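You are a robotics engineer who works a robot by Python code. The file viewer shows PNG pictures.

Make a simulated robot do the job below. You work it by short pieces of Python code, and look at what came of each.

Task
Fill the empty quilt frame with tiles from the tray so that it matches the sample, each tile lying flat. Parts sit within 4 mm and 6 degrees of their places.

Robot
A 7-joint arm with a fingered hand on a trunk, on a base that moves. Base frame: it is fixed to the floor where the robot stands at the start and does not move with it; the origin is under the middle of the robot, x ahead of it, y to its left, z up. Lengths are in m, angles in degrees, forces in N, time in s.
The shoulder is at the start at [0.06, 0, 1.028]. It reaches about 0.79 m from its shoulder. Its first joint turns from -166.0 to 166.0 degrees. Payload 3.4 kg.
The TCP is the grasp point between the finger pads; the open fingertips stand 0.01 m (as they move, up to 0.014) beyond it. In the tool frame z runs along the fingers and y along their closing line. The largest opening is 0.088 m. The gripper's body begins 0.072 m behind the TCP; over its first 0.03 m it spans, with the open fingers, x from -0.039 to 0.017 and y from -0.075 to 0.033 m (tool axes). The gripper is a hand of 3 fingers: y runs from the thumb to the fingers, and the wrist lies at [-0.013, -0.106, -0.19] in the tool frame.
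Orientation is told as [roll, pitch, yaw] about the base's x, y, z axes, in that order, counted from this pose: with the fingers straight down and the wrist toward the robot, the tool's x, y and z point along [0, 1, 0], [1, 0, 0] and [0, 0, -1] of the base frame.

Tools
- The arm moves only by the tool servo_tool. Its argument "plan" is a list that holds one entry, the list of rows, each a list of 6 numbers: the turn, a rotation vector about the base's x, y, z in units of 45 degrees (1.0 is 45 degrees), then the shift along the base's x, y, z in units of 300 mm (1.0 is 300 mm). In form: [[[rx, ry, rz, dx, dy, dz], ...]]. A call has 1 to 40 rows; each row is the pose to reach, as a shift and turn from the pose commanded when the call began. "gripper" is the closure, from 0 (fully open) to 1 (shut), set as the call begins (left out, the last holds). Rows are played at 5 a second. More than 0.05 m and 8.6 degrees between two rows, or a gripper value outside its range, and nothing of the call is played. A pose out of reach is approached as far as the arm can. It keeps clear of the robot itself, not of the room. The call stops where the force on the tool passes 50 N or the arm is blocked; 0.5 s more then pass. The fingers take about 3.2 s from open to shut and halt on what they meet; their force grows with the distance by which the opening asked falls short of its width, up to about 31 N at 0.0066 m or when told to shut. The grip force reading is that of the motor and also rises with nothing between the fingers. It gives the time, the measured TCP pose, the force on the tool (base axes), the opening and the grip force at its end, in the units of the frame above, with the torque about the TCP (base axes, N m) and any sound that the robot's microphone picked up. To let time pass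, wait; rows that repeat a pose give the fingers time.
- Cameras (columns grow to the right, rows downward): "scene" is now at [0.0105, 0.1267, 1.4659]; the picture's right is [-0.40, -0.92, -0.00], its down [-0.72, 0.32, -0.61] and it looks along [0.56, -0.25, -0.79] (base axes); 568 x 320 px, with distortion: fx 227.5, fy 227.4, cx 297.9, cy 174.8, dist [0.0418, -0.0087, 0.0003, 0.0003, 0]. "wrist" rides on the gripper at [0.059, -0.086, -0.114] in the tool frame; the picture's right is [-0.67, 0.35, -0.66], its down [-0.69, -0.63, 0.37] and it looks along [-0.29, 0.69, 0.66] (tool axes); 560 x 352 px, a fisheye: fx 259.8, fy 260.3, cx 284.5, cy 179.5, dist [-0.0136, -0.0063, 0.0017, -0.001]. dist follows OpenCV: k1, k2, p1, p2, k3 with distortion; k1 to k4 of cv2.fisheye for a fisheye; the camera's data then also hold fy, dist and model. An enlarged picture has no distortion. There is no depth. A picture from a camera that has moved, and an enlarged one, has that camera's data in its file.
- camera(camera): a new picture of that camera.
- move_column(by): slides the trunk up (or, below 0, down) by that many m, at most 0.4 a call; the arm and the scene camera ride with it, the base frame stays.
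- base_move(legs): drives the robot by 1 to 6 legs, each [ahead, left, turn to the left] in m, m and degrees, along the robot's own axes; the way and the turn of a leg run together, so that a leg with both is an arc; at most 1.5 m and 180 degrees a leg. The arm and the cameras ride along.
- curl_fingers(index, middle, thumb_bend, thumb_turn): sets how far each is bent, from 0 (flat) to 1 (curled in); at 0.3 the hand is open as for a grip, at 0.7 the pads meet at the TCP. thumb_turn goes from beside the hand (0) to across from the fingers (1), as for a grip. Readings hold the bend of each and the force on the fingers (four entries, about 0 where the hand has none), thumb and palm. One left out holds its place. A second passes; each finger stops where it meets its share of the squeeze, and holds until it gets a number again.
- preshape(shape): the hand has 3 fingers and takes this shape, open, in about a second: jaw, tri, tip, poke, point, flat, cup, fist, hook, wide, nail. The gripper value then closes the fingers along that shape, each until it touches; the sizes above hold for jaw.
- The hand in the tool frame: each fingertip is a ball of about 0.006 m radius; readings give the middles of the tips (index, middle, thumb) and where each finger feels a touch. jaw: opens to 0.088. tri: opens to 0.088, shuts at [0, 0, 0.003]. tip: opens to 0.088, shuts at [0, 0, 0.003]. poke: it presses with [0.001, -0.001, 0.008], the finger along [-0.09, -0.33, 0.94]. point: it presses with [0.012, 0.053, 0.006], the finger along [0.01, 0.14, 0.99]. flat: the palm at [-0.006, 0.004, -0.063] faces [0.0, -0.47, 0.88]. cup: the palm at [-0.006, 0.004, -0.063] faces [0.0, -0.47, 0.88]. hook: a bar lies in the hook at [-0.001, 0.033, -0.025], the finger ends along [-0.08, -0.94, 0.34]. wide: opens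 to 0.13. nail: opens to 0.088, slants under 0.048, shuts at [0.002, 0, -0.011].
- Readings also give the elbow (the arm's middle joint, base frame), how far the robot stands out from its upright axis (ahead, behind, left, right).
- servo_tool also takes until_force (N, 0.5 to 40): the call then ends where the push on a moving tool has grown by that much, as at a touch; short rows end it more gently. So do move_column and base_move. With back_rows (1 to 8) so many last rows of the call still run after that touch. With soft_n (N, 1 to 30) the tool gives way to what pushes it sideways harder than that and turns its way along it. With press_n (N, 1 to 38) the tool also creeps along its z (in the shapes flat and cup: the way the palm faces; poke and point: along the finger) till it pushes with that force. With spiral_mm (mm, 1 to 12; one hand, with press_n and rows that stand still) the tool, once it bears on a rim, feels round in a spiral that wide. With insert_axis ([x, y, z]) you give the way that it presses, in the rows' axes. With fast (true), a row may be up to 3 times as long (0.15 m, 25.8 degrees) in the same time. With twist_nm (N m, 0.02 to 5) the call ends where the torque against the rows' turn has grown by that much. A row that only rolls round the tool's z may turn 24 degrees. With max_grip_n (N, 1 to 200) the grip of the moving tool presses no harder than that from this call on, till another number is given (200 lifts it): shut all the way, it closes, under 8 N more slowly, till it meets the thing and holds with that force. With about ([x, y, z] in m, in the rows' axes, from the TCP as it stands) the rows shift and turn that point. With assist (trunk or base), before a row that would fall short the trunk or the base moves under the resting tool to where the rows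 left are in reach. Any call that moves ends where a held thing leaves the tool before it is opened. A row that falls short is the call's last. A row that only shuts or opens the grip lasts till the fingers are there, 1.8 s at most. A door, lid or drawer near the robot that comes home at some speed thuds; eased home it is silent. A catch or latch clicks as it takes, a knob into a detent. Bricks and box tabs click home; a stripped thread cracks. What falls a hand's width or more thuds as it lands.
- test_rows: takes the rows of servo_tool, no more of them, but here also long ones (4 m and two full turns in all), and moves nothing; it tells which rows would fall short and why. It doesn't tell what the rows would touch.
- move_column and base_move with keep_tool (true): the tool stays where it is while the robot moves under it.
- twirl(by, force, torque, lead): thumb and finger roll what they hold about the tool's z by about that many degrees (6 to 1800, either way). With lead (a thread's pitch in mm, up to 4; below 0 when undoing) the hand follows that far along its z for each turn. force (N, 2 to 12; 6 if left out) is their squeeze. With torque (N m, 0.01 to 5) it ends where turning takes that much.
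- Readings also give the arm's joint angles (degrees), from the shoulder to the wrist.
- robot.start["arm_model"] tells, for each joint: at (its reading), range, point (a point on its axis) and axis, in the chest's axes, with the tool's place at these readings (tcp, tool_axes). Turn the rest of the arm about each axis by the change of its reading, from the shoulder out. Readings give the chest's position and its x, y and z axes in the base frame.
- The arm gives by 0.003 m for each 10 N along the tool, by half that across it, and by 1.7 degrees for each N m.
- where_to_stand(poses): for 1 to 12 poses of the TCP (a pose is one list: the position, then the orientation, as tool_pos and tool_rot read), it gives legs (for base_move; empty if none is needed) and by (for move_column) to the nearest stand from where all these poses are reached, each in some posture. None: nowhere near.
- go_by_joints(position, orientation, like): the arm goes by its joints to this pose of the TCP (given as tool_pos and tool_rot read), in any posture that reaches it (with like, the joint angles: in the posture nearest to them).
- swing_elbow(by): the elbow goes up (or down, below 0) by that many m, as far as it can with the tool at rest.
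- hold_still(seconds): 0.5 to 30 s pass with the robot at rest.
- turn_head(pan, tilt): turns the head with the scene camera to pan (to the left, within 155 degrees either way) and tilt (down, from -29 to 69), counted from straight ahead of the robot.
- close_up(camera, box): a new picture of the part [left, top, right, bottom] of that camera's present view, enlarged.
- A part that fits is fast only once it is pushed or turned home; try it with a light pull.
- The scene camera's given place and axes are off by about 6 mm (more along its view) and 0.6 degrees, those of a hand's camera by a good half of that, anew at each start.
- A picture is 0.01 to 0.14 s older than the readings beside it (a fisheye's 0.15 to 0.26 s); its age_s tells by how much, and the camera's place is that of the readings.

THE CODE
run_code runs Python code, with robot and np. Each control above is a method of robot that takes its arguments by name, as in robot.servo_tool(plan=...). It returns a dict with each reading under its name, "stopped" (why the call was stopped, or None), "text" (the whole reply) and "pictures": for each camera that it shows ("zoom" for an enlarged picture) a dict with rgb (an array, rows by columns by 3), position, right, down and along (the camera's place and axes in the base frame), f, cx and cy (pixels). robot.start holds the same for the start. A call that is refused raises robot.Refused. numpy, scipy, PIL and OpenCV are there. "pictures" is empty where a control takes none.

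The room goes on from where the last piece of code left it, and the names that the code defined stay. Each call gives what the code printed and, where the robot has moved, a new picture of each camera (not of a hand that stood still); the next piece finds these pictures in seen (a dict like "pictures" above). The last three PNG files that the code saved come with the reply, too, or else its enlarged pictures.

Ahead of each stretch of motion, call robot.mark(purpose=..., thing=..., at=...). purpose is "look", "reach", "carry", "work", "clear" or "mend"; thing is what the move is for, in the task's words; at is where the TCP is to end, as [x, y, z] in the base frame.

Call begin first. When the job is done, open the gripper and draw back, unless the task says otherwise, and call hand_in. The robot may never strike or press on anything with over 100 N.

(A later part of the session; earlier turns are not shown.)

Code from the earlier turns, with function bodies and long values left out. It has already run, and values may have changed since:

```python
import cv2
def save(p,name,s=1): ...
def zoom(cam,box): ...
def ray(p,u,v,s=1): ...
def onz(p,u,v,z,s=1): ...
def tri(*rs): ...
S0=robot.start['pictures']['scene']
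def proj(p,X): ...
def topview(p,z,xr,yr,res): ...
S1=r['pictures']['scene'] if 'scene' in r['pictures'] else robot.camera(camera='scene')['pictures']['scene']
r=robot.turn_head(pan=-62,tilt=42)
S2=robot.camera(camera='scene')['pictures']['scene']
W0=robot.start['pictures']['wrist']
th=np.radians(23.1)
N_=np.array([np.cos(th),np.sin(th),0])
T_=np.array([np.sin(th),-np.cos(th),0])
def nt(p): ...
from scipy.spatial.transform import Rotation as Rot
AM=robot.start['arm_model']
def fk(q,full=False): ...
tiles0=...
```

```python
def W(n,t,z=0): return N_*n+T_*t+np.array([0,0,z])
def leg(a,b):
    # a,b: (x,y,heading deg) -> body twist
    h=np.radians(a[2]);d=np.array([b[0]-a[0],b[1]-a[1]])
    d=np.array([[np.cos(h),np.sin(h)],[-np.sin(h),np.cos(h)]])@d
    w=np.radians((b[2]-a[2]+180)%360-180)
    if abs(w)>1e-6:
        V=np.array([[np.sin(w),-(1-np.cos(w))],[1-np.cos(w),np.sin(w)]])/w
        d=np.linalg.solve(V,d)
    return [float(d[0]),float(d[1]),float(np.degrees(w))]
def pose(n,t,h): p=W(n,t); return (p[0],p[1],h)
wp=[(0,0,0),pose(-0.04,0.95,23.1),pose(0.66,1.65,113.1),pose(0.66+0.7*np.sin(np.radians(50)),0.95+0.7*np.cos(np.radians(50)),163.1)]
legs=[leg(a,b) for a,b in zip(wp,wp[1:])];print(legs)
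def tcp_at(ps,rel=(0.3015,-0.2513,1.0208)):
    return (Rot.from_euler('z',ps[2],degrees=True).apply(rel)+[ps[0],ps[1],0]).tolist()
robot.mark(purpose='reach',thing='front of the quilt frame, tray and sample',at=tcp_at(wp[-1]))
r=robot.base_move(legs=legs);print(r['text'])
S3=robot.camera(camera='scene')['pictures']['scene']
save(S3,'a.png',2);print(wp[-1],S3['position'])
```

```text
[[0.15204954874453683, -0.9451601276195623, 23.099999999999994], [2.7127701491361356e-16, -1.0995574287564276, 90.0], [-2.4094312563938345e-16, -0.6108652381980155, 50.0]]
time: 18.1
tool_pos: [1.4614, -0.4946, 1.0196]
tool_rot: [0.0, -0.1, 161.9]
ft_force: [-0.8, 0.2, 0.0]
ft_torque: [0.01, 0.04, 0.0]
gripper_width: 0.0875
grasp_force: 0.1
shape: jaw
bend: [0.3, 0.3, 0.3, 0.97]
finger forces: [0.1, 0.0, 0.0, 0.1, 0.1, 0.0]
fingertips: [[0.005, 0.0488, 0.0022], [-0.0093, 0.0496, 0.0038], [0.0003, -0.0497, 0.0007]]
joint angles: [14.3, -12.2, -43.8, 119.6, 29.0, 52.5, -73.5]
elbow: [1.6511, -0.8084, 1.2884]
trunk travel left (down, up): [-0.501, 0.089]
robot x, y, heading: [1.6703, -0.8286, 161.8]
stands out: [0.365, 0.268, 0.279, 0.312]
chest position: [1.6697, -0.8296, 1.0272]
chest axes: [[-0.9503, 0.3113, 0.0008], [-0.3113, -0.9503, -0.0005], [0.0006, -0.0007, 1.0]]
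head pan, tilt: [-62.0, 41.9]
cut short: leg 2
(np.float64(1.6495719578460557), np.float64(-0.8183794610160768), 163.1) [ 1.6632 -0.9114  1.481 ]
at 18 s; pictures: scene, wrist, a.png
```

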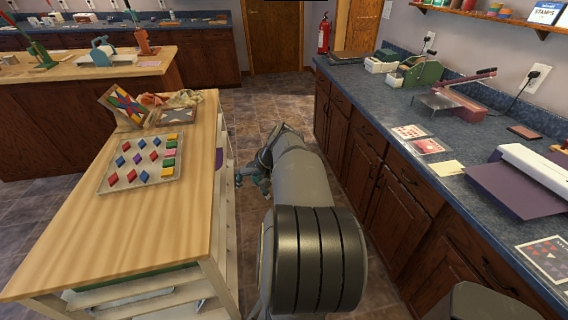

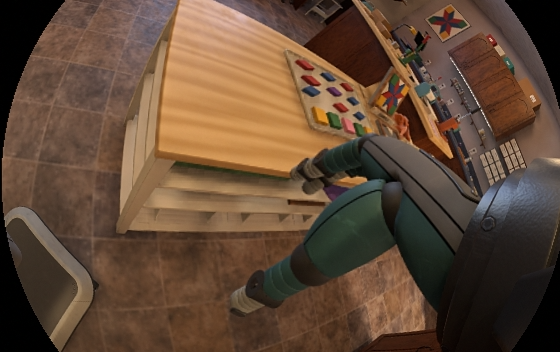

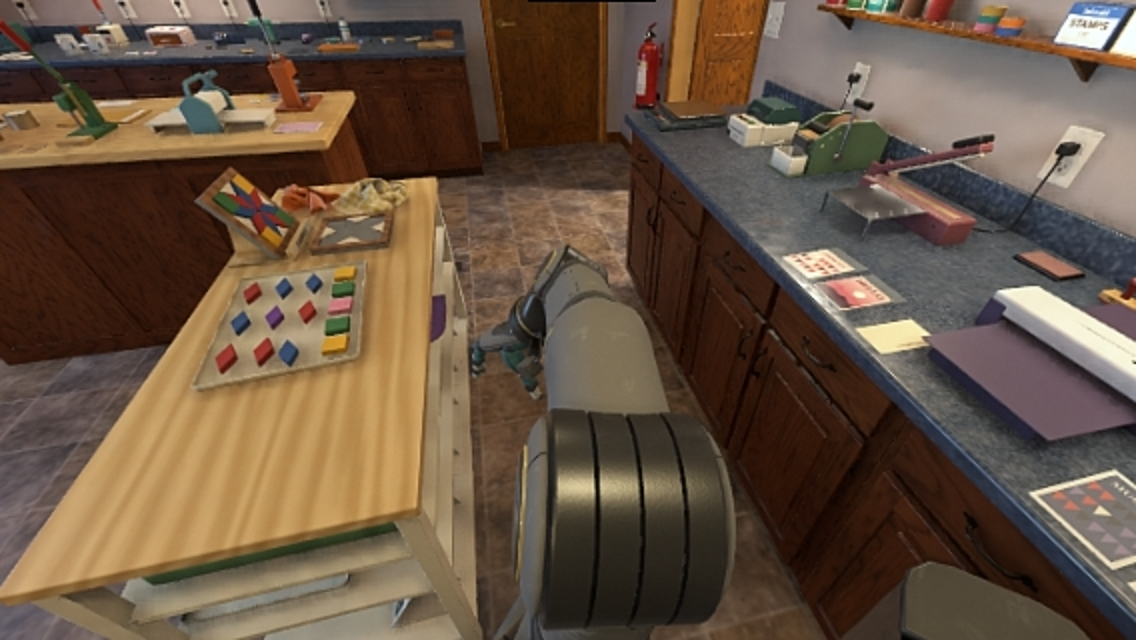

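```python
print(r['stopped'],r.keys())
for n,(u,v,z) in {'tbl far right':(418,511,.76),'tbl near right':(0,598,.76),'tbl far left':(437,178,.76),'counter':(1085,600,0.9),'counter2':(627,117,0.9),'cab':(795,566,0.08),'purple':(445,297,0.6),'shelf':(476,600,0.15)}.items(): print(n,nt(onz(S3,u,v,z,2)))
for k,(u,v) in {'Y2':(335,342),'Y1':(345,272),'R1':(252,291),'R4':(226,356)}.items(): print(k,nt(onz(S3,u,v,0.775,2)))
print(nt(np.array(r['chest position'])))
zs=zoom('scene',[90,75,170,135]);save(zs,'a.png',2)
zs2=zoom('scene',[190,80,270,320]);save(zs2,'b.png',2)
```

```text
None dict_keys(['stopped', 'text', 'time', 'tool_pos', 'tool_rot', 'ft_force', 'ft_torque', 'gripper_width', 'grasp_force', 'shape', 'bend', 'finger forces', 'fingertips', 'joint angles', 'elbow', 'trunk travel left (down, up)', 'robot x, y, heading', 'stands out', 'chest position', 'chest axes', 'head pan, tilt', 'cut short', 'pictures'])
tbl far right [0.9699 1.0351 0.76  ]
tbl near right [0.4008 1.0294 0.76  ]
tbl far left [ 0.9696 -0.455   0.76  ]
counter [1.7711 1.4111 0.9   ]
counter2 [ 1.8014 -0.5934  0.9   ]
cab [1.8858 1.0456 0.08  ]
purple [0.9697 0.1615 0.6   ]
shelf [0.9655 0.9528 0.15  ]
Y2 [0.7634 0.5554 0.775 ]
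Y1 [0.736  0.2372 0.775 ]
R1 [0.5164 0.2841 0.775 ]
R4 [0.5398 0.552  0.775 ]
[1.2103 1.4182 1.0272]
at 18 s; pictures: a.png, b.png
```

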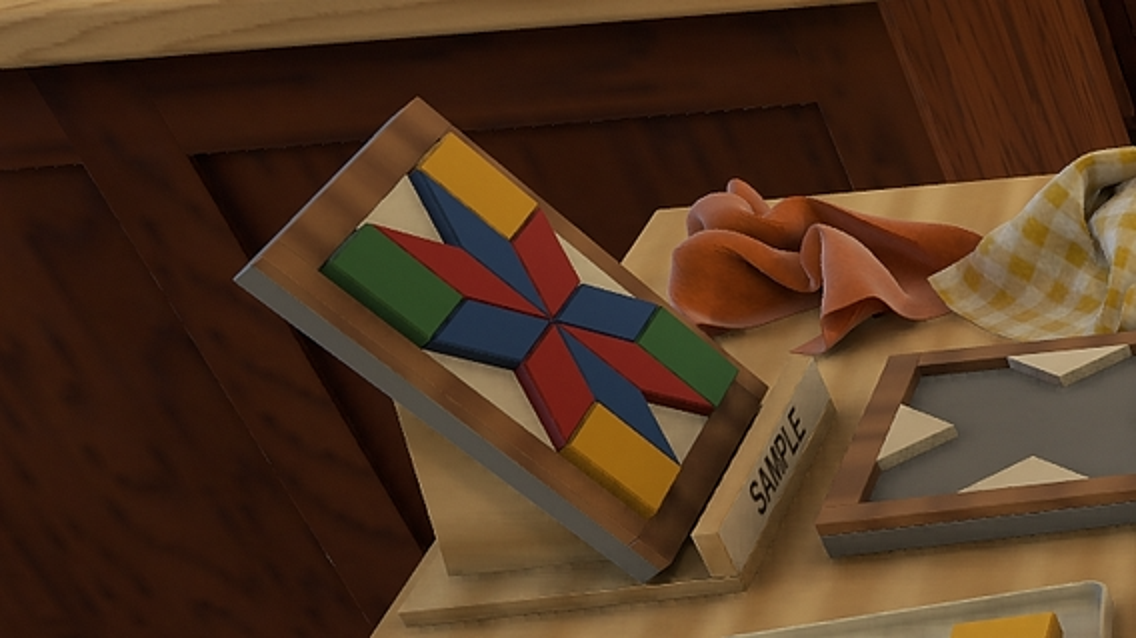

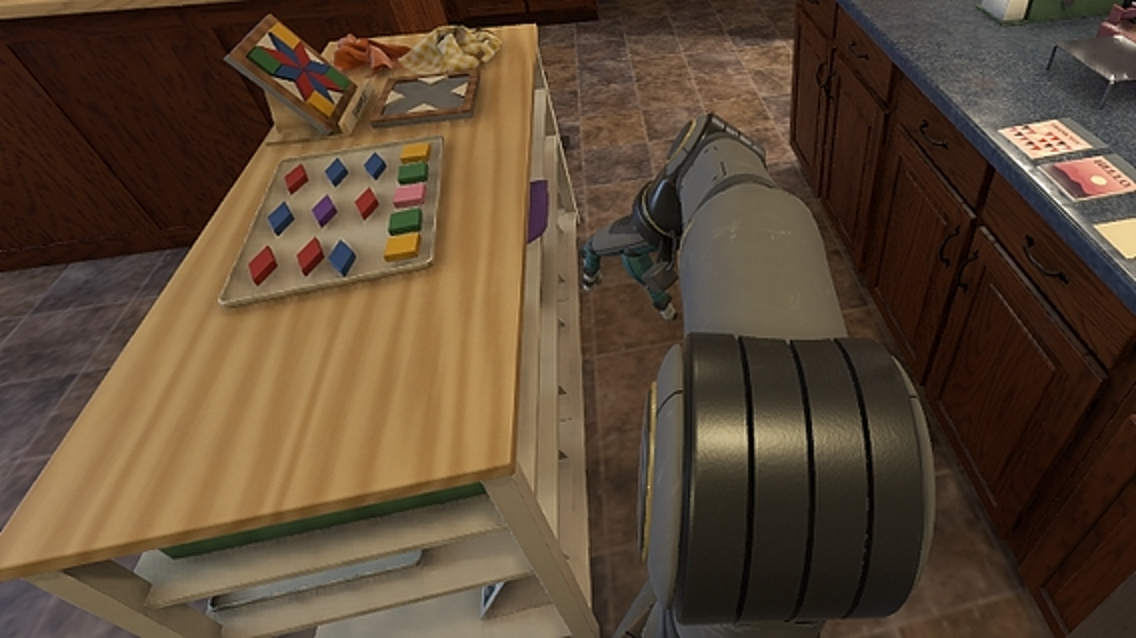

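```python
wb=zoom('wrist',[0,170,180,350]);save(wb,'a.png',1.5)
wf=zoom('wrist',[210,130,400,320]);save(wf,'b.png',2)
sf=zoom('scene',[222,150,290,205]);save(sf,'c.png',2)
```

```text
at 18 s; pictures: a.png, b.png, c.png
```

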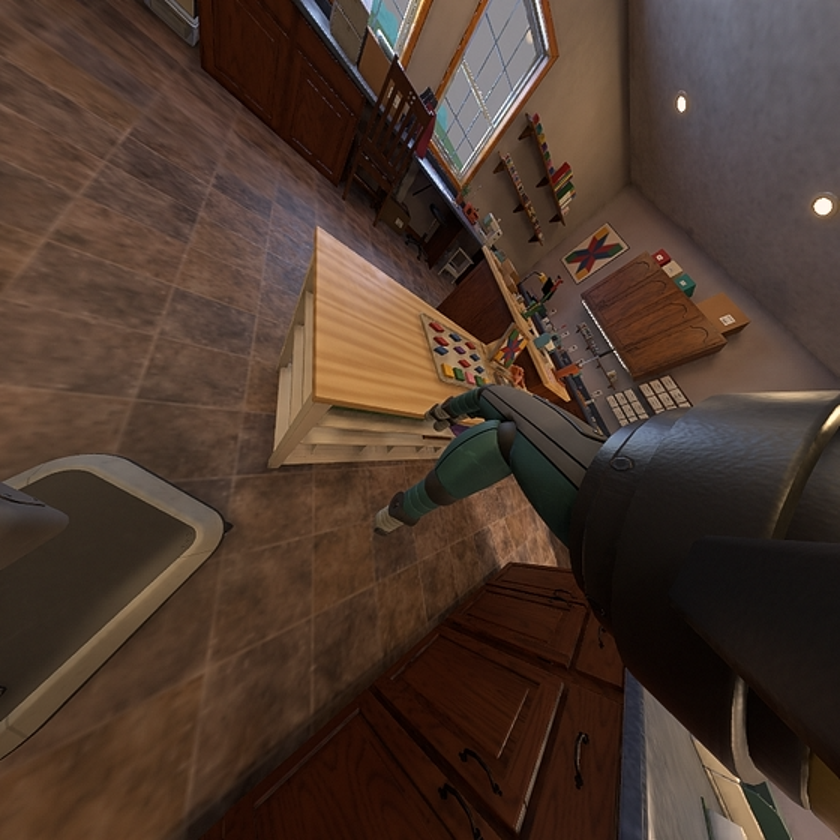

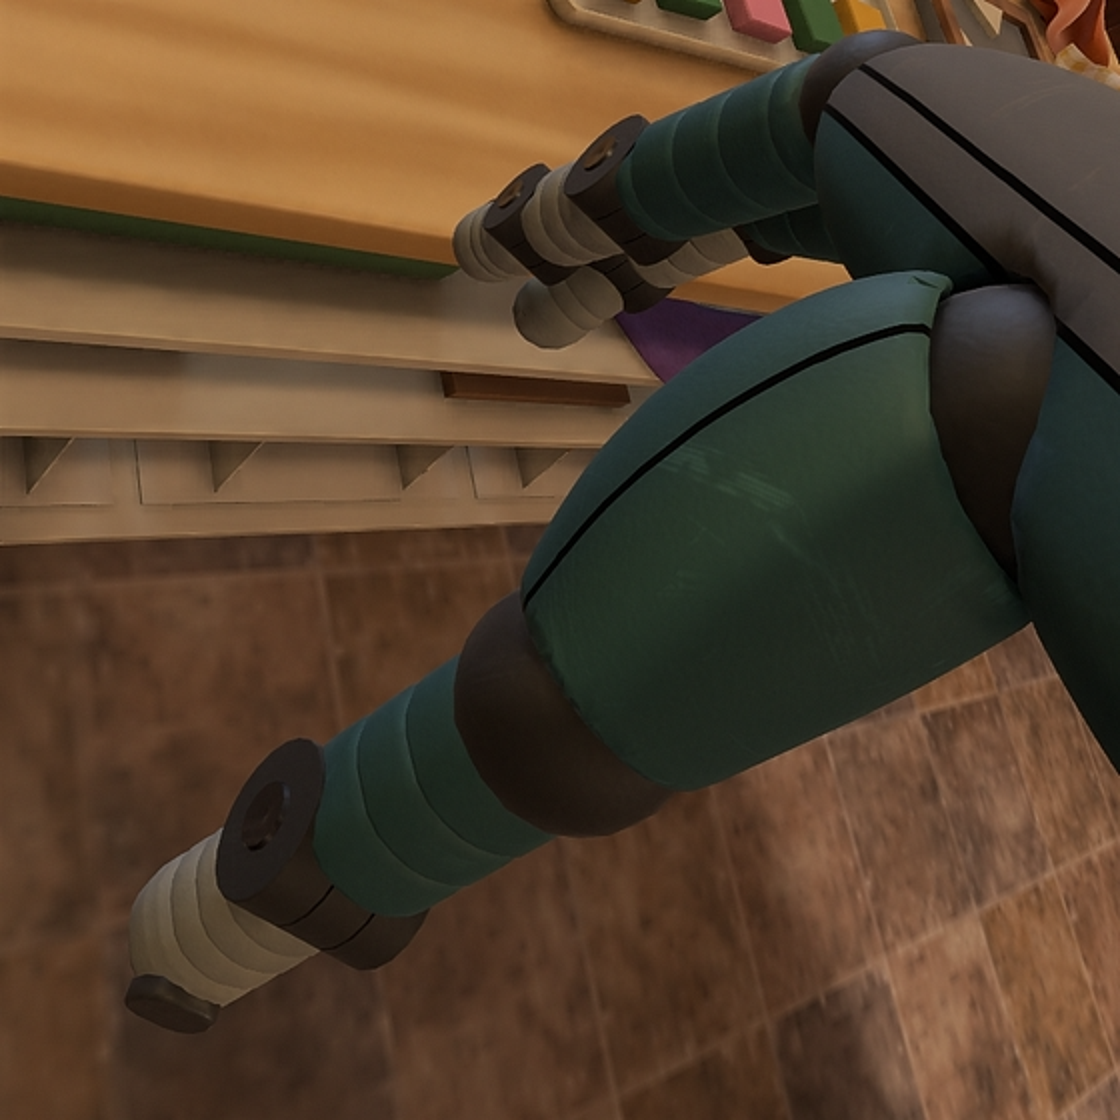

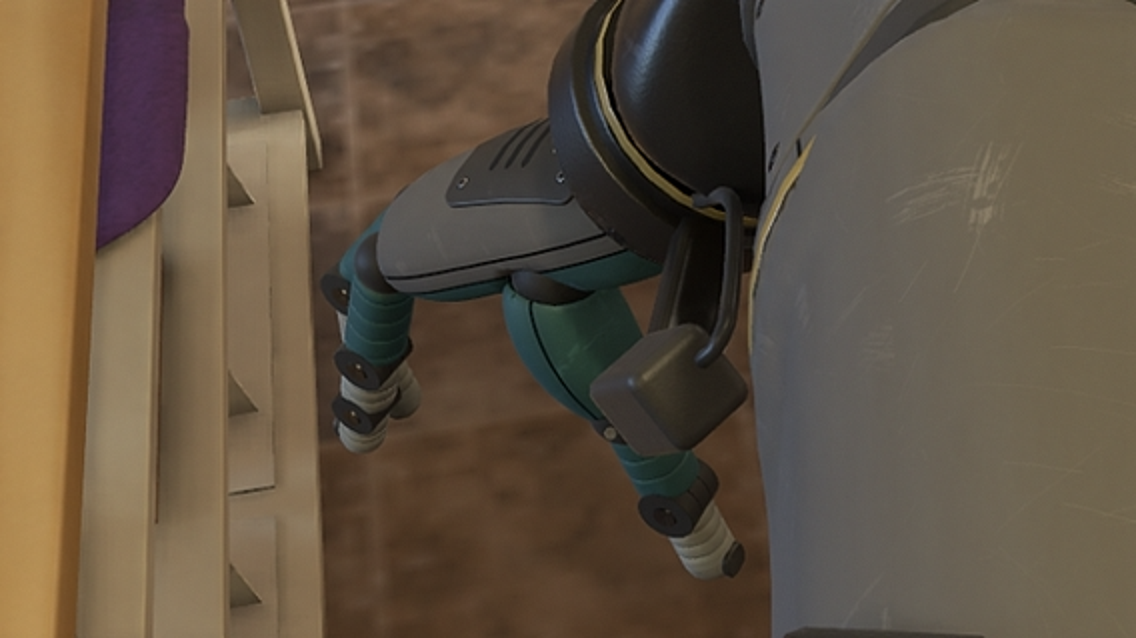

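```python
Cp=np.array(r['chest position']);Ca=np.array(r['chest axes'])
for uv in [(135,462),(180,490),(218,514),(232,526),(120,645),(20,742)]:
    print(uv,[ (Ca@(onz(wb,*uv,z,1.5)-Cp))[:2] for z in (0.05,0.2)])
for uv in [(268,467),(285,463),(420,462)]: print('shelf',[nt(onz(wb,*uv,z,1.5)) for z in (0,0.12)])
print('top',[nt(onz(wb,*uv,0.76,1.5)) for uv in [(313,396),(415,414)]])
R0=np.array([[0,1,0],[1,0,0],[0,0,-1.]]).T
def Rtool(rpy): return Rot.from_euler('xyz',rpy,degrees=True).as_matrix()@R0
H0=23.1-180
def wristdist(n,t,psi,stand,z=0.77,zs=1.028):
    R=Rtool([0,0,H0+psi]);w=W(n,t,z)+R@np.array([-0.013,-0.106,-0.19])
    sh=W(stand[0]-0.0608,stand[1],zs);return round(float(np.linalg.norm(w-sh)),3)
for st in [(1.21,0.31),(1.22,0.31),(1.23,0.31),(1.22,0.36)]:
    print(st)
    print(' picks',{k:wristdist(*nt(onz(S0,*tiles0[k],0.775,2))[:2],27,st) for k in ('R1','B3','R4','R3','B4')},{k:wristdist(*nt(onz(S0,*tiles0[k],0.775,2))[:2],-18,st) for k in ('R1','B3','R4','R3','B4')})
    out={}
    for ph in np.arange(22.5,360,45):
        n=0.7275-0.048*np.sin(np.radians(ph));t=-0.015-0.048*np.cos(np.radians(ph))
        out[float(ph)]=[wristdist(n,t,(ph+s+100)%180-100,st) for s in (22.5,-22.5)]
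    print(' dia',out)
    print(' sq',{(a,b):[wristdist(0.7275-b*0.063,-0.015-a*0.063,p,st) for p in (0,-90)] for a in (-1,1) for b in (-1,1)})
```

```text
(135, 462) [array([0.2513, 0.1549]), array([0.2464, 0.1067])]
(180, 490) [array([0.2464, 0.005 ]), array([ 0.2422, -0.0224])]
(218, 514) [array([ 0.241 , -0.1376]), array([ 0.2376, -0.1452])]
(232, 526) [array([ 0.2314, -0.2021]), array([ 0.2293, -0.2009])]
(120, 645) [array([-0.075 , -0.2163]), array([-0.0347, -0.2131])]
(20, 742) [array([-0.2209, -0.2102]), array([-0.1604, -0.2078])]
shelf [array([0.9467, 1.0141, 0.    ]), array([0.9708, 1.0265, 0.12  ])]
shelf [array([0.9313, 0.9493, 0.    ]), array([0.9571, 0.9685, 0.12  ])]
shelf [array([0.9661, 0.0627, 0.    ]), array([0.9882, 0.1757, 0.12  ])]
top [array([0.9649, 1.0303, 0.76  ]), array([0.9685, 0.764 , 0.76  ])]
(1.21, 0.31)
 picks {'R1': 0.55, 'B3': 0.539, 'R4': 0.556, 'R3': 0.483, 'B4': 0.445} {'R1': 0.529, 'B3': 0.537, 'R4': 0.574, 'R3': 0.505, 'B4': 0.473}
 dia {22.5: [0.592, 0.512], 67.5: [0.516, 0.59], 112.5: [0.457, 0.5], 157.5: [0.45, 0.421], 202.5: [0.502, 0.423], 247.5: [0.421, 0.504], 292.5: [0.409, 0.44], 337.5: [0.489, 0.446]}
 sq {(-1, -1): [0.38, 0.385], (-1, 1): [0.473, 0.501], (1, -1): [0.479, 0.451], (1, 1): [0.556, 0.554]}
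(1.22, 0.31)
 picks {'R1': 0.56, 'B3': 0.549, 'R4': 0.565, 'R3': 0.492, 'B4': 0.453} {'R1': 0.538, 'B3': 0.546, 'R4': 0.583, 'R3': 0.513, 'B4': 0.481}
 dia {22.5: [0.598, 0.519], 67.5: [0.525, 0.596], 112.5: [0.465, 0.509], 157.5: [0.457, 0.43], 202.5: [0.508, 0.43], 247.5: [0.43, 0.511], 292.5: [0.417, 0.448], 337.5: [0.495, 0.453]}
 sq {(-1, -1): [0.386, 0.394], (-1, 1): [0.481, 0.511], (1, -1): [0.484, 0.459], (1, 1): [0.563, 0.562]}
(1.23, 0.31)
 picks {'R1': 0.57, 'B3': 0.558, 'R4': 0.574, 'R3': 0.501, 'B4': 0.462} {'R1': 0.548, 'B3': 0.556, 'R4': 0.591, 'R3': 0.522, 'B4': 0.489}
 dia {22.5: [0.605, 0.526], 67.5: [0.534, 0.603], 112.5: [0.473, 0.518], 157.5: [0.465, 0.438], 202.5: [0.515, 0.438], 247.5: [0.439, 0.517], 292.5: [0.424, 0.457], 337.5: [0.502, 0.46]}
 sq {(-1, -1): [0.393, 0.403], (-1, 1): [0.489, 0.52], (1, -1): [0.49, 0.467], (1, 1): [0.57, 0.571]}
(1.22, 0.36)
 picks {'R1': 0.569, 'B3': 0.546, 'R4': 0.55, 'R3': 0.475, 'B4': 0.434} {'R1': 0.541, 'B3': 0.536, 'R4': 0.561, 'R3': 0.489, 'B4': 0.453}
 dia {22.5: [0.637, 0.557], 67.5: [0.549, 0.633], 112.5: [0.493, 0.531], 157.5: [0.491, 0.457], 202.5: [0.545, 0.466], 247.5: [0.456, 0.55], 292.5: [0.452, 0.477], 337.5: [0.535, 0.488]}
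 sq {(-1, -1): [0.423, 0.417], (-1, 1): [0.511, 0.528], (1, -1): [0.526, 0.491], (1, 1): [0.599, 0.589]}
at 18 s; pictures: none, as the robot has not moved
```

```python
def basepose(r):
    c=r['chest position'];a=r['chest axes'][0];return (c[0],c[1],float(np.degrees(np.arctan2(a[1],a[0]))))
wp=[basepose(r),pose(1.34,1.0,H0),pose(1.262,0.57,H0)]
legs=[leg(a,b) for a,b in zip(wp,wp[1:])];print(legs)
robot.mark(purpose='reach',thing='tiles in the tray',at=tcp_at(wp[-1]))
r=robot.base_move(legs=legs);print(r['stopped'],r.get('cut short'))
robot.mark(purpose='look',thing='tray, quilt frame and sample',at=r['tool_pos'])
r=robot.turn_head(pan=-22,tilt=50);print(r['text'])
print(nt(np.array(r['chest position'])),basepose(r)[2]-H0)
S4=robot.camera(camera='scene')['pictures']['scene']
save(S4,'a.png',2)
```

```text
[[0.026474658170685235, -0.44661910148274697, 41.23780052127938], [0.07800000000000001, -0.43000000000000005, 0.0]]
None None
time: 24.5
tool_pos: [1.0327, 0.0871, 1.0202]
tool_rot: [0.0, -0.1, -158.4]
ft_force: [-0.3, -0.1, 0.7]
ft_torque: [0.0, 0.01, -0.01]
gripper_width: 0.0875
grasp_force: 0.1
shape: jaw
bend: [0.3, 0.3, 0.3, 0.97]
finger forces: [0.0, 0.2, 0.0, 0.0, 0.1, 0.0]
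fingertips: [[0.005, 0.0488, 0.0022], [-0.0093, 0.0496, 0.0038], [0.0003, -0.0497, 0.0007]]
joint angles: [14.3, -12.3, -43.8, 119.6, 29.0, 52.5, -73.5]
elbow: [1.3766, -0.0312, 1.2883]
trunk travel left (down, up): [-0.501, 0.089]
robot x, y, heading: [1.4105, -0.036, -158.5]
stands out: [0.365, 0.248, 0.272, 0.312]
chest position: [1.4077, -0.0363, 1.0278]
chest axes: [[-0.9299, -0.3679, 0.0008], [0.3679, -0.9299, -0.0002], [0.0008, 0.0001, 1.0]]
head pan, tilt: [-22.0, 50.1]
[1.2806 0.5857 1.0278] -1.5145671194457577
at 25 s; pictures: scene, wrist, a.png
```

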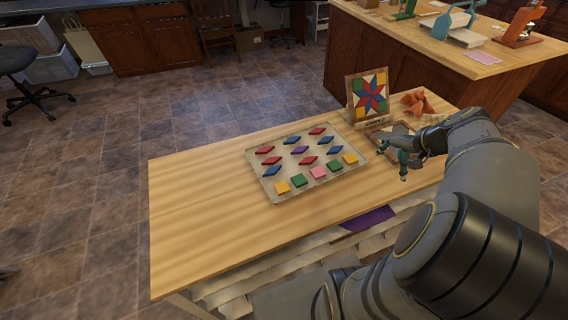

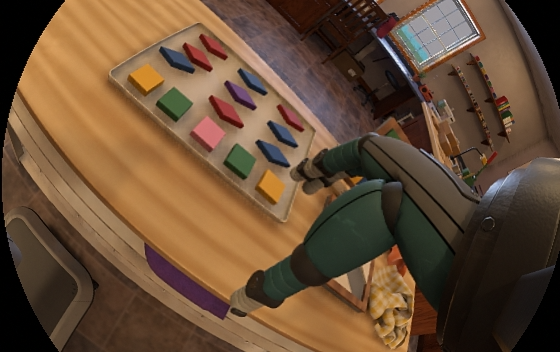

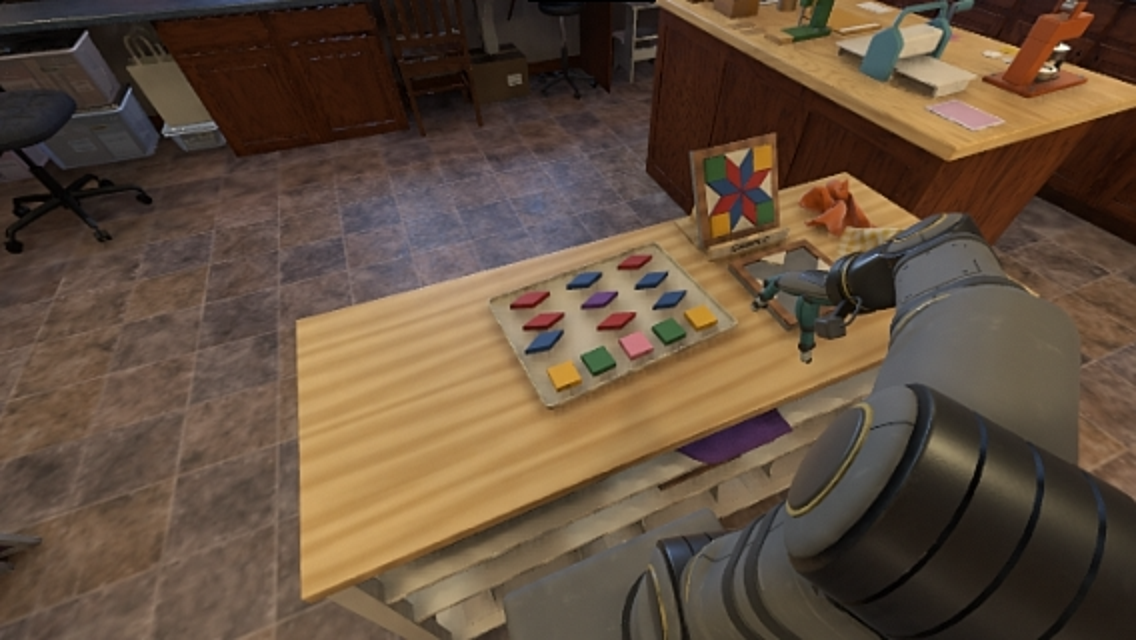

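```python
r4=r
W4=robot.camera(camera='wrist')['pictures']['wrist']
sm=zoom('scene',[340,66,400,126]);save(sm,'a.png',2.5)
wa=zoom('wrist',[245,155,300,210]);save(wa,'b.png',2)
wb2=zoom('wrist',[240,120,310,180]);save(wb2,'c.png',2)
for z in (sm,wa,wb2): print({k:(v if k!='rgb' else v.shape) for k,v in z.items() if k in('f','cx','cy','rgb')})
print([nt(onz(W4,*uv,0.76)) for uv in [(60,185),(140,245),(215,290)]])
print([nt(onz(S4,*uv,0.76,2)) for uv in [(303,597),(880,358)]])
```

```text
{'f': 1223.0, 'cx': -99.7, 'cy': 579.1, 'rgb': (319, 568, 3)}
{'f': 2089.0, 'cx': 378.4, 'cy': 255.6, 'rgb': (560, 560, 3)}
{'f': 2022.9, 'cx': 356.5, 'cy': 515.5, 'rgb': (560, 560, 3)}
[array([0.9989, 0.5133, 0.76  ]), array([0.9783, 0.3675, 0.76  ]), array([0.9634, 0.235 , 0.76  ])]
[array([0.9621, 1.0225, 0.76  ]), array([ 0.9594, -0.0297,  0.76  ])]
at 25 s; pictures: a.png, b.png, c.png
```

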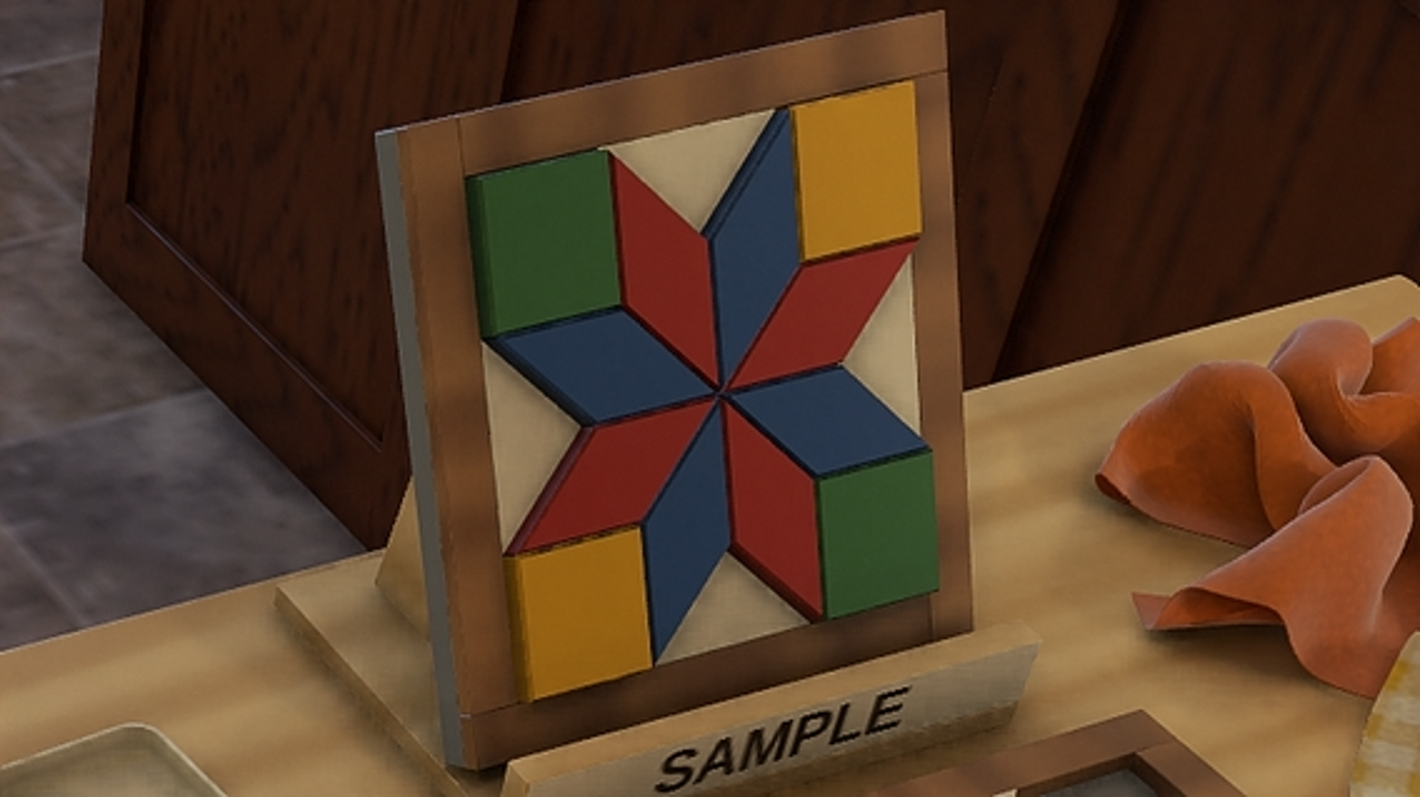

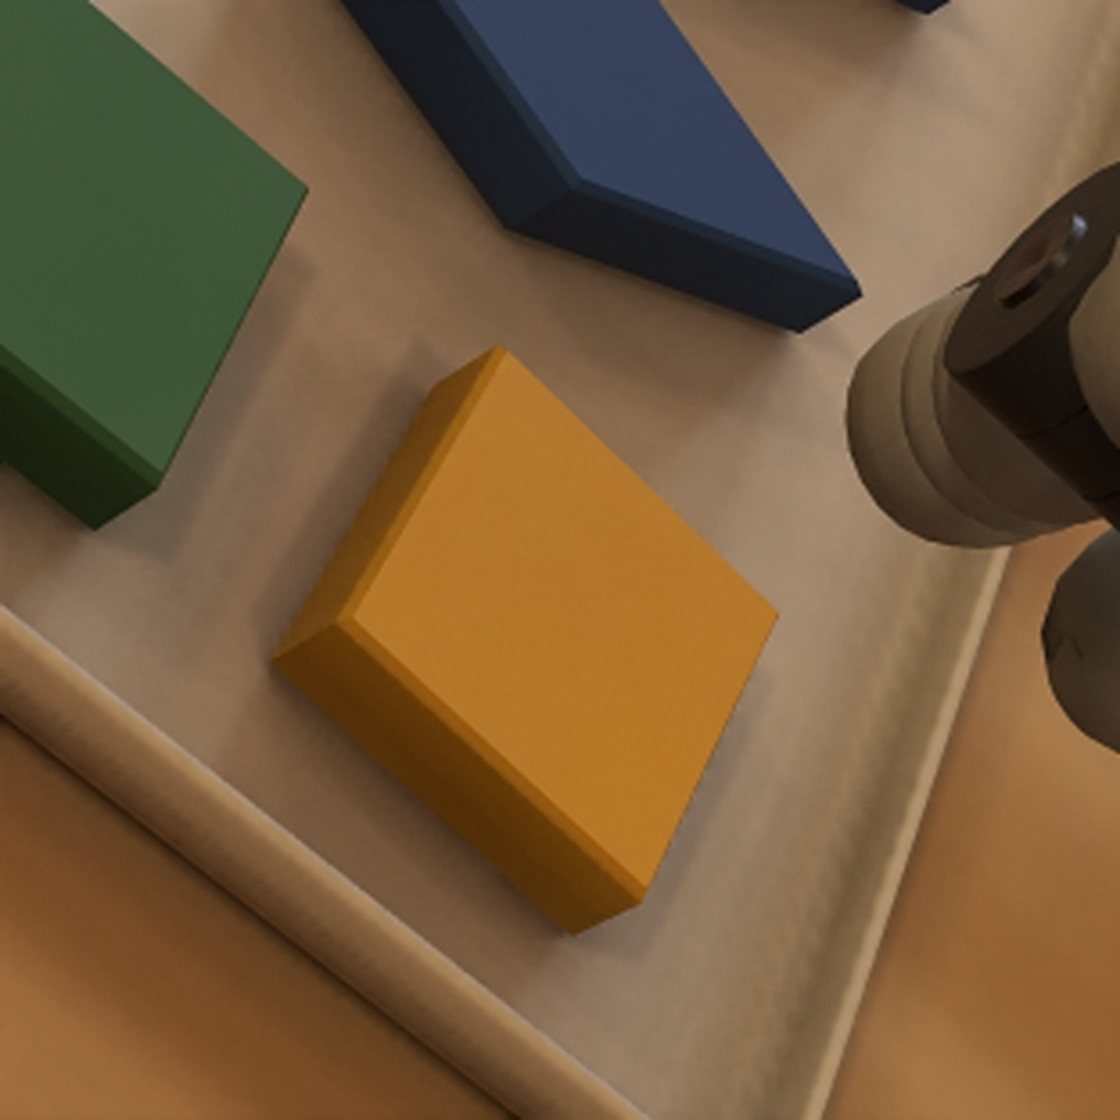

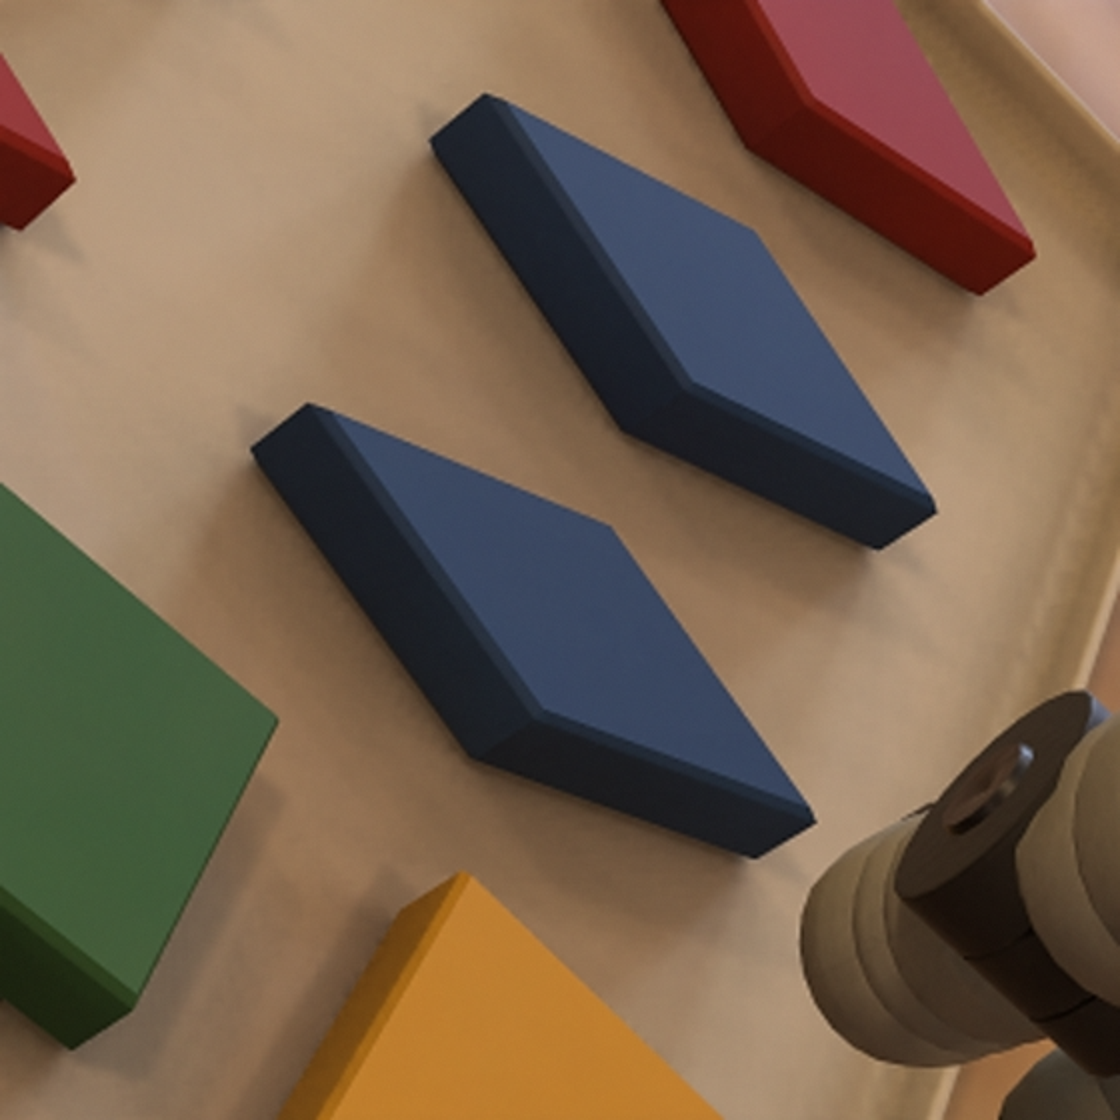

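```python
import scipy.ndimage as ndi, time
from scipy.optimize import least_squares
from scipy.spatial import ConvexHull
U_=-T_;V_=-N_;Z_=np.array([0,0,1.]);RW=np.stack([U_,V_,Z_],1)   # work frame (u right, v away, z) -> base
def Rz(a): return Rot.from_euler('z',a,degrees=True).as_matrix()
def rv(v): return Rot.from_rotvec(np.radians(v)).as_matrix()
CAL={'scene':np.zeros(6),'wrist':np.zeros(6)}
def cam(p,cal=None):
    if cal is None: cal=p.get('cal',CAL[p['cam']])
    R=RW.T@np.stack([p['right'],p['down'],p['along']],1)
    a,_,b=np.linalg.svd(R);R=a@b
    return RW.T@np.array(p['position'])+R@cal[:3],R@rv(cal[3:])
def pj(p,X,C=None):
    o,R=cam(p) if C is None else C
    if 'dist' in p:
        q=dict(p);q['position']=o;q['right'],q['down'],q['along']=R.T;return proj(q,X)
    c=(np.atleast_2d(X)-o)@R
    return c[:,:2]/np.maximum(c[:,2:],1e-4)*p['f']+[p['cx'],p['cy']]
def shot(camn):
    rr=robot.camera(camera=camn);p=rr['pictures'][camn];p['cam']=camn;return p
def zoom_on(full,X,pad=6):
    uv=pj(full,X);h,w=full['rgb'].shape[:2]
    b=[max(0,uv[:,0].min()-pad),max(0,uv[:,1].min()-pad),min(w-1,uv[:,0].max()+pad),min(h-1,uv[:,1].max()+pad)]
    if b[2]-b[0]<8 or b[3]-b[1]<8: return None
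    p=zoom(full['cam'],[int(round(x)) for x in b]);p['cam']=full['cam'];return p
SH={'d':0.0505,'s':0.051,'h':0.012,'c':0.0012}
def poly(kind,sh=SH):
    if kind=='d':
        a=sh['d']*np.cos(np.pi/8);b=sh['d']*np.sin(np.pi/8);return np.array([[a,0],[0,b],[-a,0],[0,-b]]),sh['d']*np.sin(np.pi/4)/2
    a=sh['s']/2;return np.array([[a,-a],[a,a],[-a,a],[-a,-a]]),a
def tverts(kind,ps,sh=SH):
    P,ri=poly(kind,sh);o=np.ones((4,1))
    Vv=np.vstack([np.hstack([P,0*o]),np.hstack([P,(sh['h']-sh['c'])*o]),np.hstack([P*(1-sh['c']/ri),sh['h']*o])])
    R=Rz(ps[3])
    if len(ps)>4: R=rv([ps[4],ps[5],0])@R
    return Vv@R.T+np.array(ps[:3])
def kind(k): return 's' if k[0] in 'YGP' else 'd'
def cmask(im,col):
    r_,g,b=[im[...,i]+2. for i in range(3)]
    if col=='R': return (r_>1.9*g)&(b>0.62*g)
    if col=='B': return (b>1.1*r_)&(b>1.05*g)
    if col=='G': return (g>1.12*r_)&(g>1.15*b)
    if col=='Y': return (b<0.3*r_)&(g>0.45*r_)&(g<r_)
    if col=='V': return (b>1.3*g)&(r_>1.15*g)
    if col=='P': return (r_>1.5*g)&(b>0.85*g)
def profile(p,pts,nrm,rng,step=0.25):
    if 'flt' not in p: p['flt']=ndi.gaussian_filter(p['rgb'].astype(np.float32),(0.7,0.7,0))
    s=np.arange(-rng,rng+1e-6,step);tan=np.array([-nrm[1],nrm[0]]);acc=0
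    for k in (-1.5,0,1.5):
        Q=(pts[:,None,:]+s[None,:,None]*nrm+k*tan).astype(np.float32)
        acc=acc+cv2.remap(p['flt'],Q[...,0],Q[...,1],cv2.INTER_LINEAR,borderMode=cv2.BORDER_REPLICATE)
    return s,acc/3
def find_edge(p,a,b,rng,col=None,coarse=False,sp=5,thr=2.5,trim=0.06,ok=None):
    # a->b in pixels; normal = right-hand (outward for ccw hull in xy)
    L=np.linalg.norm(b-a);h,w=p['rgb'].shape[:2]
    if L<7 or L>5000: return np.zeros((0,2))
    d=(b-a)/L;nrm=np.array([d[1],-d[0]]);m=max(2.5,trim*L)
    ts=np.linspace(m,L-m,max(2,int(L/sp)));pts=a+ts[:,None]*d
    keep=(pts[:,0]>3)&(pts[:,0]<w-4)&(pts[:,1]>3)&(pts[:,1]<h-4)
    if ok is not None: keep&=ok(ts/L,pts)
    pts=pts[keep]
    if len(pts)==0: return np.zeros((0,2))
    s,pr=profile(p,pts,nrm,rng+4);out=[]
    g=np.linalg.norm(np.gradient(pr,0.25,axis=1),axis=2)
    M=cmask(pr,col) if col else None
    for i in range(len(pts)):
        gi=g[i];c=np.where((gi[1:-1]>=gi[:-2])&(gi[1:-1]>gi[2:])&(gi[1:-1]>thr))[0]+1
        c=c[(c>=16)&(c<len(s)-16)]
        if col: c=np.array([j for j in c if M[i,j-10] and not M[i,j+12]],int)
        if len(c)==0: continue
        j=c[np.argmax(gi[c]*np.exp(-0.5*(s[c]/rng)**2))]
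        wv=np.maximum(gi[j-6:j+7]-0.5*gi[j],0)
        out.append(pts[i]+nrm*(wv@s[j-6:j+7]/wv.sum()))
    return np.array(out).reshape(-1,2)
def tile_obs(p,Vw,col,rng,C=None):
    uv=pj(p,Vw,C);hv=ConvexHull(uv).vertices;obs=[]
    for i,j in zip(hv,np.roll(hv,-1)):
        q=find_edge(p,uv[i],uv[j],rng,col)
        if len(q): obs.append((i,j,q))
    return obs
def res_obs(uv,obs):
    out=[np.zeros(0)]
    for i,j,q in obs:
        d=uv[j]-uv[i];d=d/np.linalg.norm(d);out.append((q-uv[i])@np.array([d[1],-d[0]]))
    return np.concatenate(out)
def fit_tile(pics,k,ps0,free=(0,1,3),rngs=(30,15,6,3,2),prior=None):
    ps=np.array(ps0,float);free=list(free);sc=np.array([1e-3,1e-3,1e-3,1,1,1])[free];p0=ps.copy()
    for rng in rngs:
        Cs=[cam(p) for p in pics]
        O=[tile_obs(p,tverts(kind(k),ps),k[0],rng,C) for p,C in zip(pics,Cs)]
        def f(x):
            q=ps.copy();q[free]+=x*sc;Vw=tverts(kind(k),q)
            pr=(q-p0)[free]/sc*(0.001 if prior is None else np.array(prior))
            return np.concatenate([res_obs(pj(p,Vw,C),o) for p,o,C in zip(pics,O,Cs)]+[pr])
        s=least_squares(f,np.zeros(len(free)),loss='cauchy',f_scale=max(0.5,rng/4));ps[free]+=s.x*sc
    e=s.fun[:-len(free)]
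    return ps,O,(len(e),round(float(np.median(np.abs(e))),2) if len(e) else None)
def draw(p,segs,obs=None,s=2,C=None):
    im=np.ascontiguousarray(cv2.resize(p['rgb'],None,fx=s,fy=s,interpolation=cv2.INTER_CUBIC))
    tr=lambda q:tuple(int(np.clip(round(((x+0.5)*s-0.5)*16),-1e7,1e7)) for x in q)
    for a,b in segs:
        uv=pj(p,np.array([a,b]),C);cv2.line(im,tr(uv[0]),tr(uv[1]),(0,255,255),1,cv2.LINE_AA,4)
    for o in obs or []:
        for q in o[-1]: cv2.circle(im,tr(q),20,(255,255,0),-1,cv2.LINE_AA,4)
    return im
def tsegs(Vw): return [(Vw[b+i],Vw[b+(i+1)%4]) for b in (0,8) for i in range(4)]+[(Vw[i],Vw[i+4]) for i in range(4)]
def sheet(ims,n,w=380):
    ims=[cv2.resize(i,(w,int(i.shape[0]*w/i.shape[1])),interpolation=cv2.INTER_AREA) for i in ims]
    h=max(i.shape[0] for i in ims);ims=[np.pad(i,((0,h-i.shape[0]),(0,0),(0,0))) for i in ims]
    while len(ims)%n: ims.append(ims[0]*0)
    return np.vstack([np.hstack(ims[i:i+n]) for i in range(0,len(ims),n)])
S4['cam']='scene';W4['cam']='wrist'
px={'Y1':(701,316),'G1':(668,329),'P':(635,343),'G2':(598,358),'Y2':(564,373),'B1':(669,298),'B2':(651,279),'R1':(634,260),'R2':(616,319),'V':(599,298),'B3':(584,279),'B4':(545,339),'R3':(544,320),'R4':(529,298)}
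pw={'Y1':(271,184),'G1':(241,158),'P':(209,131),'G2':(176,101),'Y2':(147,77),'B1':(273,152),'B2':(283,131),'R1':(291,116),'R2':(227,109),'V':(241,93),'B3':(253,80),'B4':(178,57),'R3':(198,54),'R4':(213,44)}
TP={};VIEWS=[];ims=[];imw=[]
for k in px:
    a0=(15 if k=='B4' else -4)
    c=RW.T@onz(S4,*px[k],0.775,2);ps=np.array([c[0],c[1],0.763,a0])
    p=zoom_on(S4,tverts(kind(k),ps),10);ps,O,q=fit_tile([p],k,ps,rngs=(15,8,4,2));ims.append(draw(p,tsegs(tverts(kind(k),ps)),O[0],1))
    VIEWS.append(('S4',p,k,O[0]))
    c=RW.T@onz(W4,*pw[k],0.775);p2=np.array([c[0],c[1],0.763,ps[3]])
    p=zoom_on(W4,tverts(kind(k),p2),5);p2,O,q2=fit_tile([p],k,p2,rngs=(15,8,4,3));imw.append(draw(p,tsegs(tverts(kind(k),p2)),O[0],1))
    VIEWS.append(('W4',p,k,O[0]))
    TP[k]=p2;print(k,ps,q,p2,q2,p['f'])
save(sheet(ims,4),'a.png');save(sheet(imw,5,300),'b.png')
```

```text
Y1 [-0.2395 -0.7319  0.763  -3.0227] (43, 0.85) [-0.239  -0.7337  0.763   0.649 ] (84, 0.12) 2089.0
G1 [-0.321  -0.7401  0.763   5.9904] (48, 0.05) [-0.3223 -0.7402  0.763   5.4399] (43, 0.04) 2089.0
P [-0.4012 -0.7473  0.763   3.0393] (48, 0.12) [-0.3997 -0.7427  0.763   2.4467] (87, 0.06) 2089.0
G2 [-0.4861 -0.7532  0.763   5.7968] (60, 0.08) [-0.4856 -0.748   0.763   5.2522] (139, 0.34) 2089.0
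Y2 [-0.561 -0.761  0.763  2.101] (70, 0.28) [-0.5595 -0.7586  0.763   1.4493] (101, 0.08) 1807.5
B1 [-0.2699 -0.6556  0.763   8.5919] (56, 0.21) [-0.2687 -0.6545  0.763   8.1957] (80, 0.14) 2089.0
B2 [-0.2796 -0.5861  0.763   6.7167] (53, 0.14) [-0.2814 -0.5824  0.763  11.5352] (72, 1.54) 2089.0
R1 [-0.2862 -0.5135  0.763   1.001 ] (51, 0.1) [-0.281  -0.5075  0.763   0.4852] (60, 0.05) 2089.0
R2 [-0.408  -0.6707  0.763   2.8059] (55, 0.11) [-0.4055 -0.665   0.763   2.4926] (86, 0.05) 2089.0
V [-0.4146 -0.598   0.763   4.8218] (55, 0.13) [-0.4109 -0.5967  0.763   4.4833] (87, 0.08) 2089.0
B3 [-0.421  -0.5254  0.763   5.911 ] (55, 0.1) [-0.4175 -0.518   0.763   5.7096] (75, 0.14) 2089.0
B4 [-0.5666 -0.6644  0.763  13.6895] (50, 0.08) [-0.5669 -0.6574  0.763  14.1782] (111, 0.53) 2089.0
R3 [-0.5511 -0.6069  0.763   5.3678] (62, 0.88) [-0.5476 -0.602   0.763   1.2977] (90, 0.05) 2089.0
R4 [-0.5544 -0.5332  0.763   4.0475] (56, 0.08) [-0.5534 -0.5284  0.763   3.3625] (82, 0.04) 2089.0
at 25 s; pictures: a.png, b.png
```

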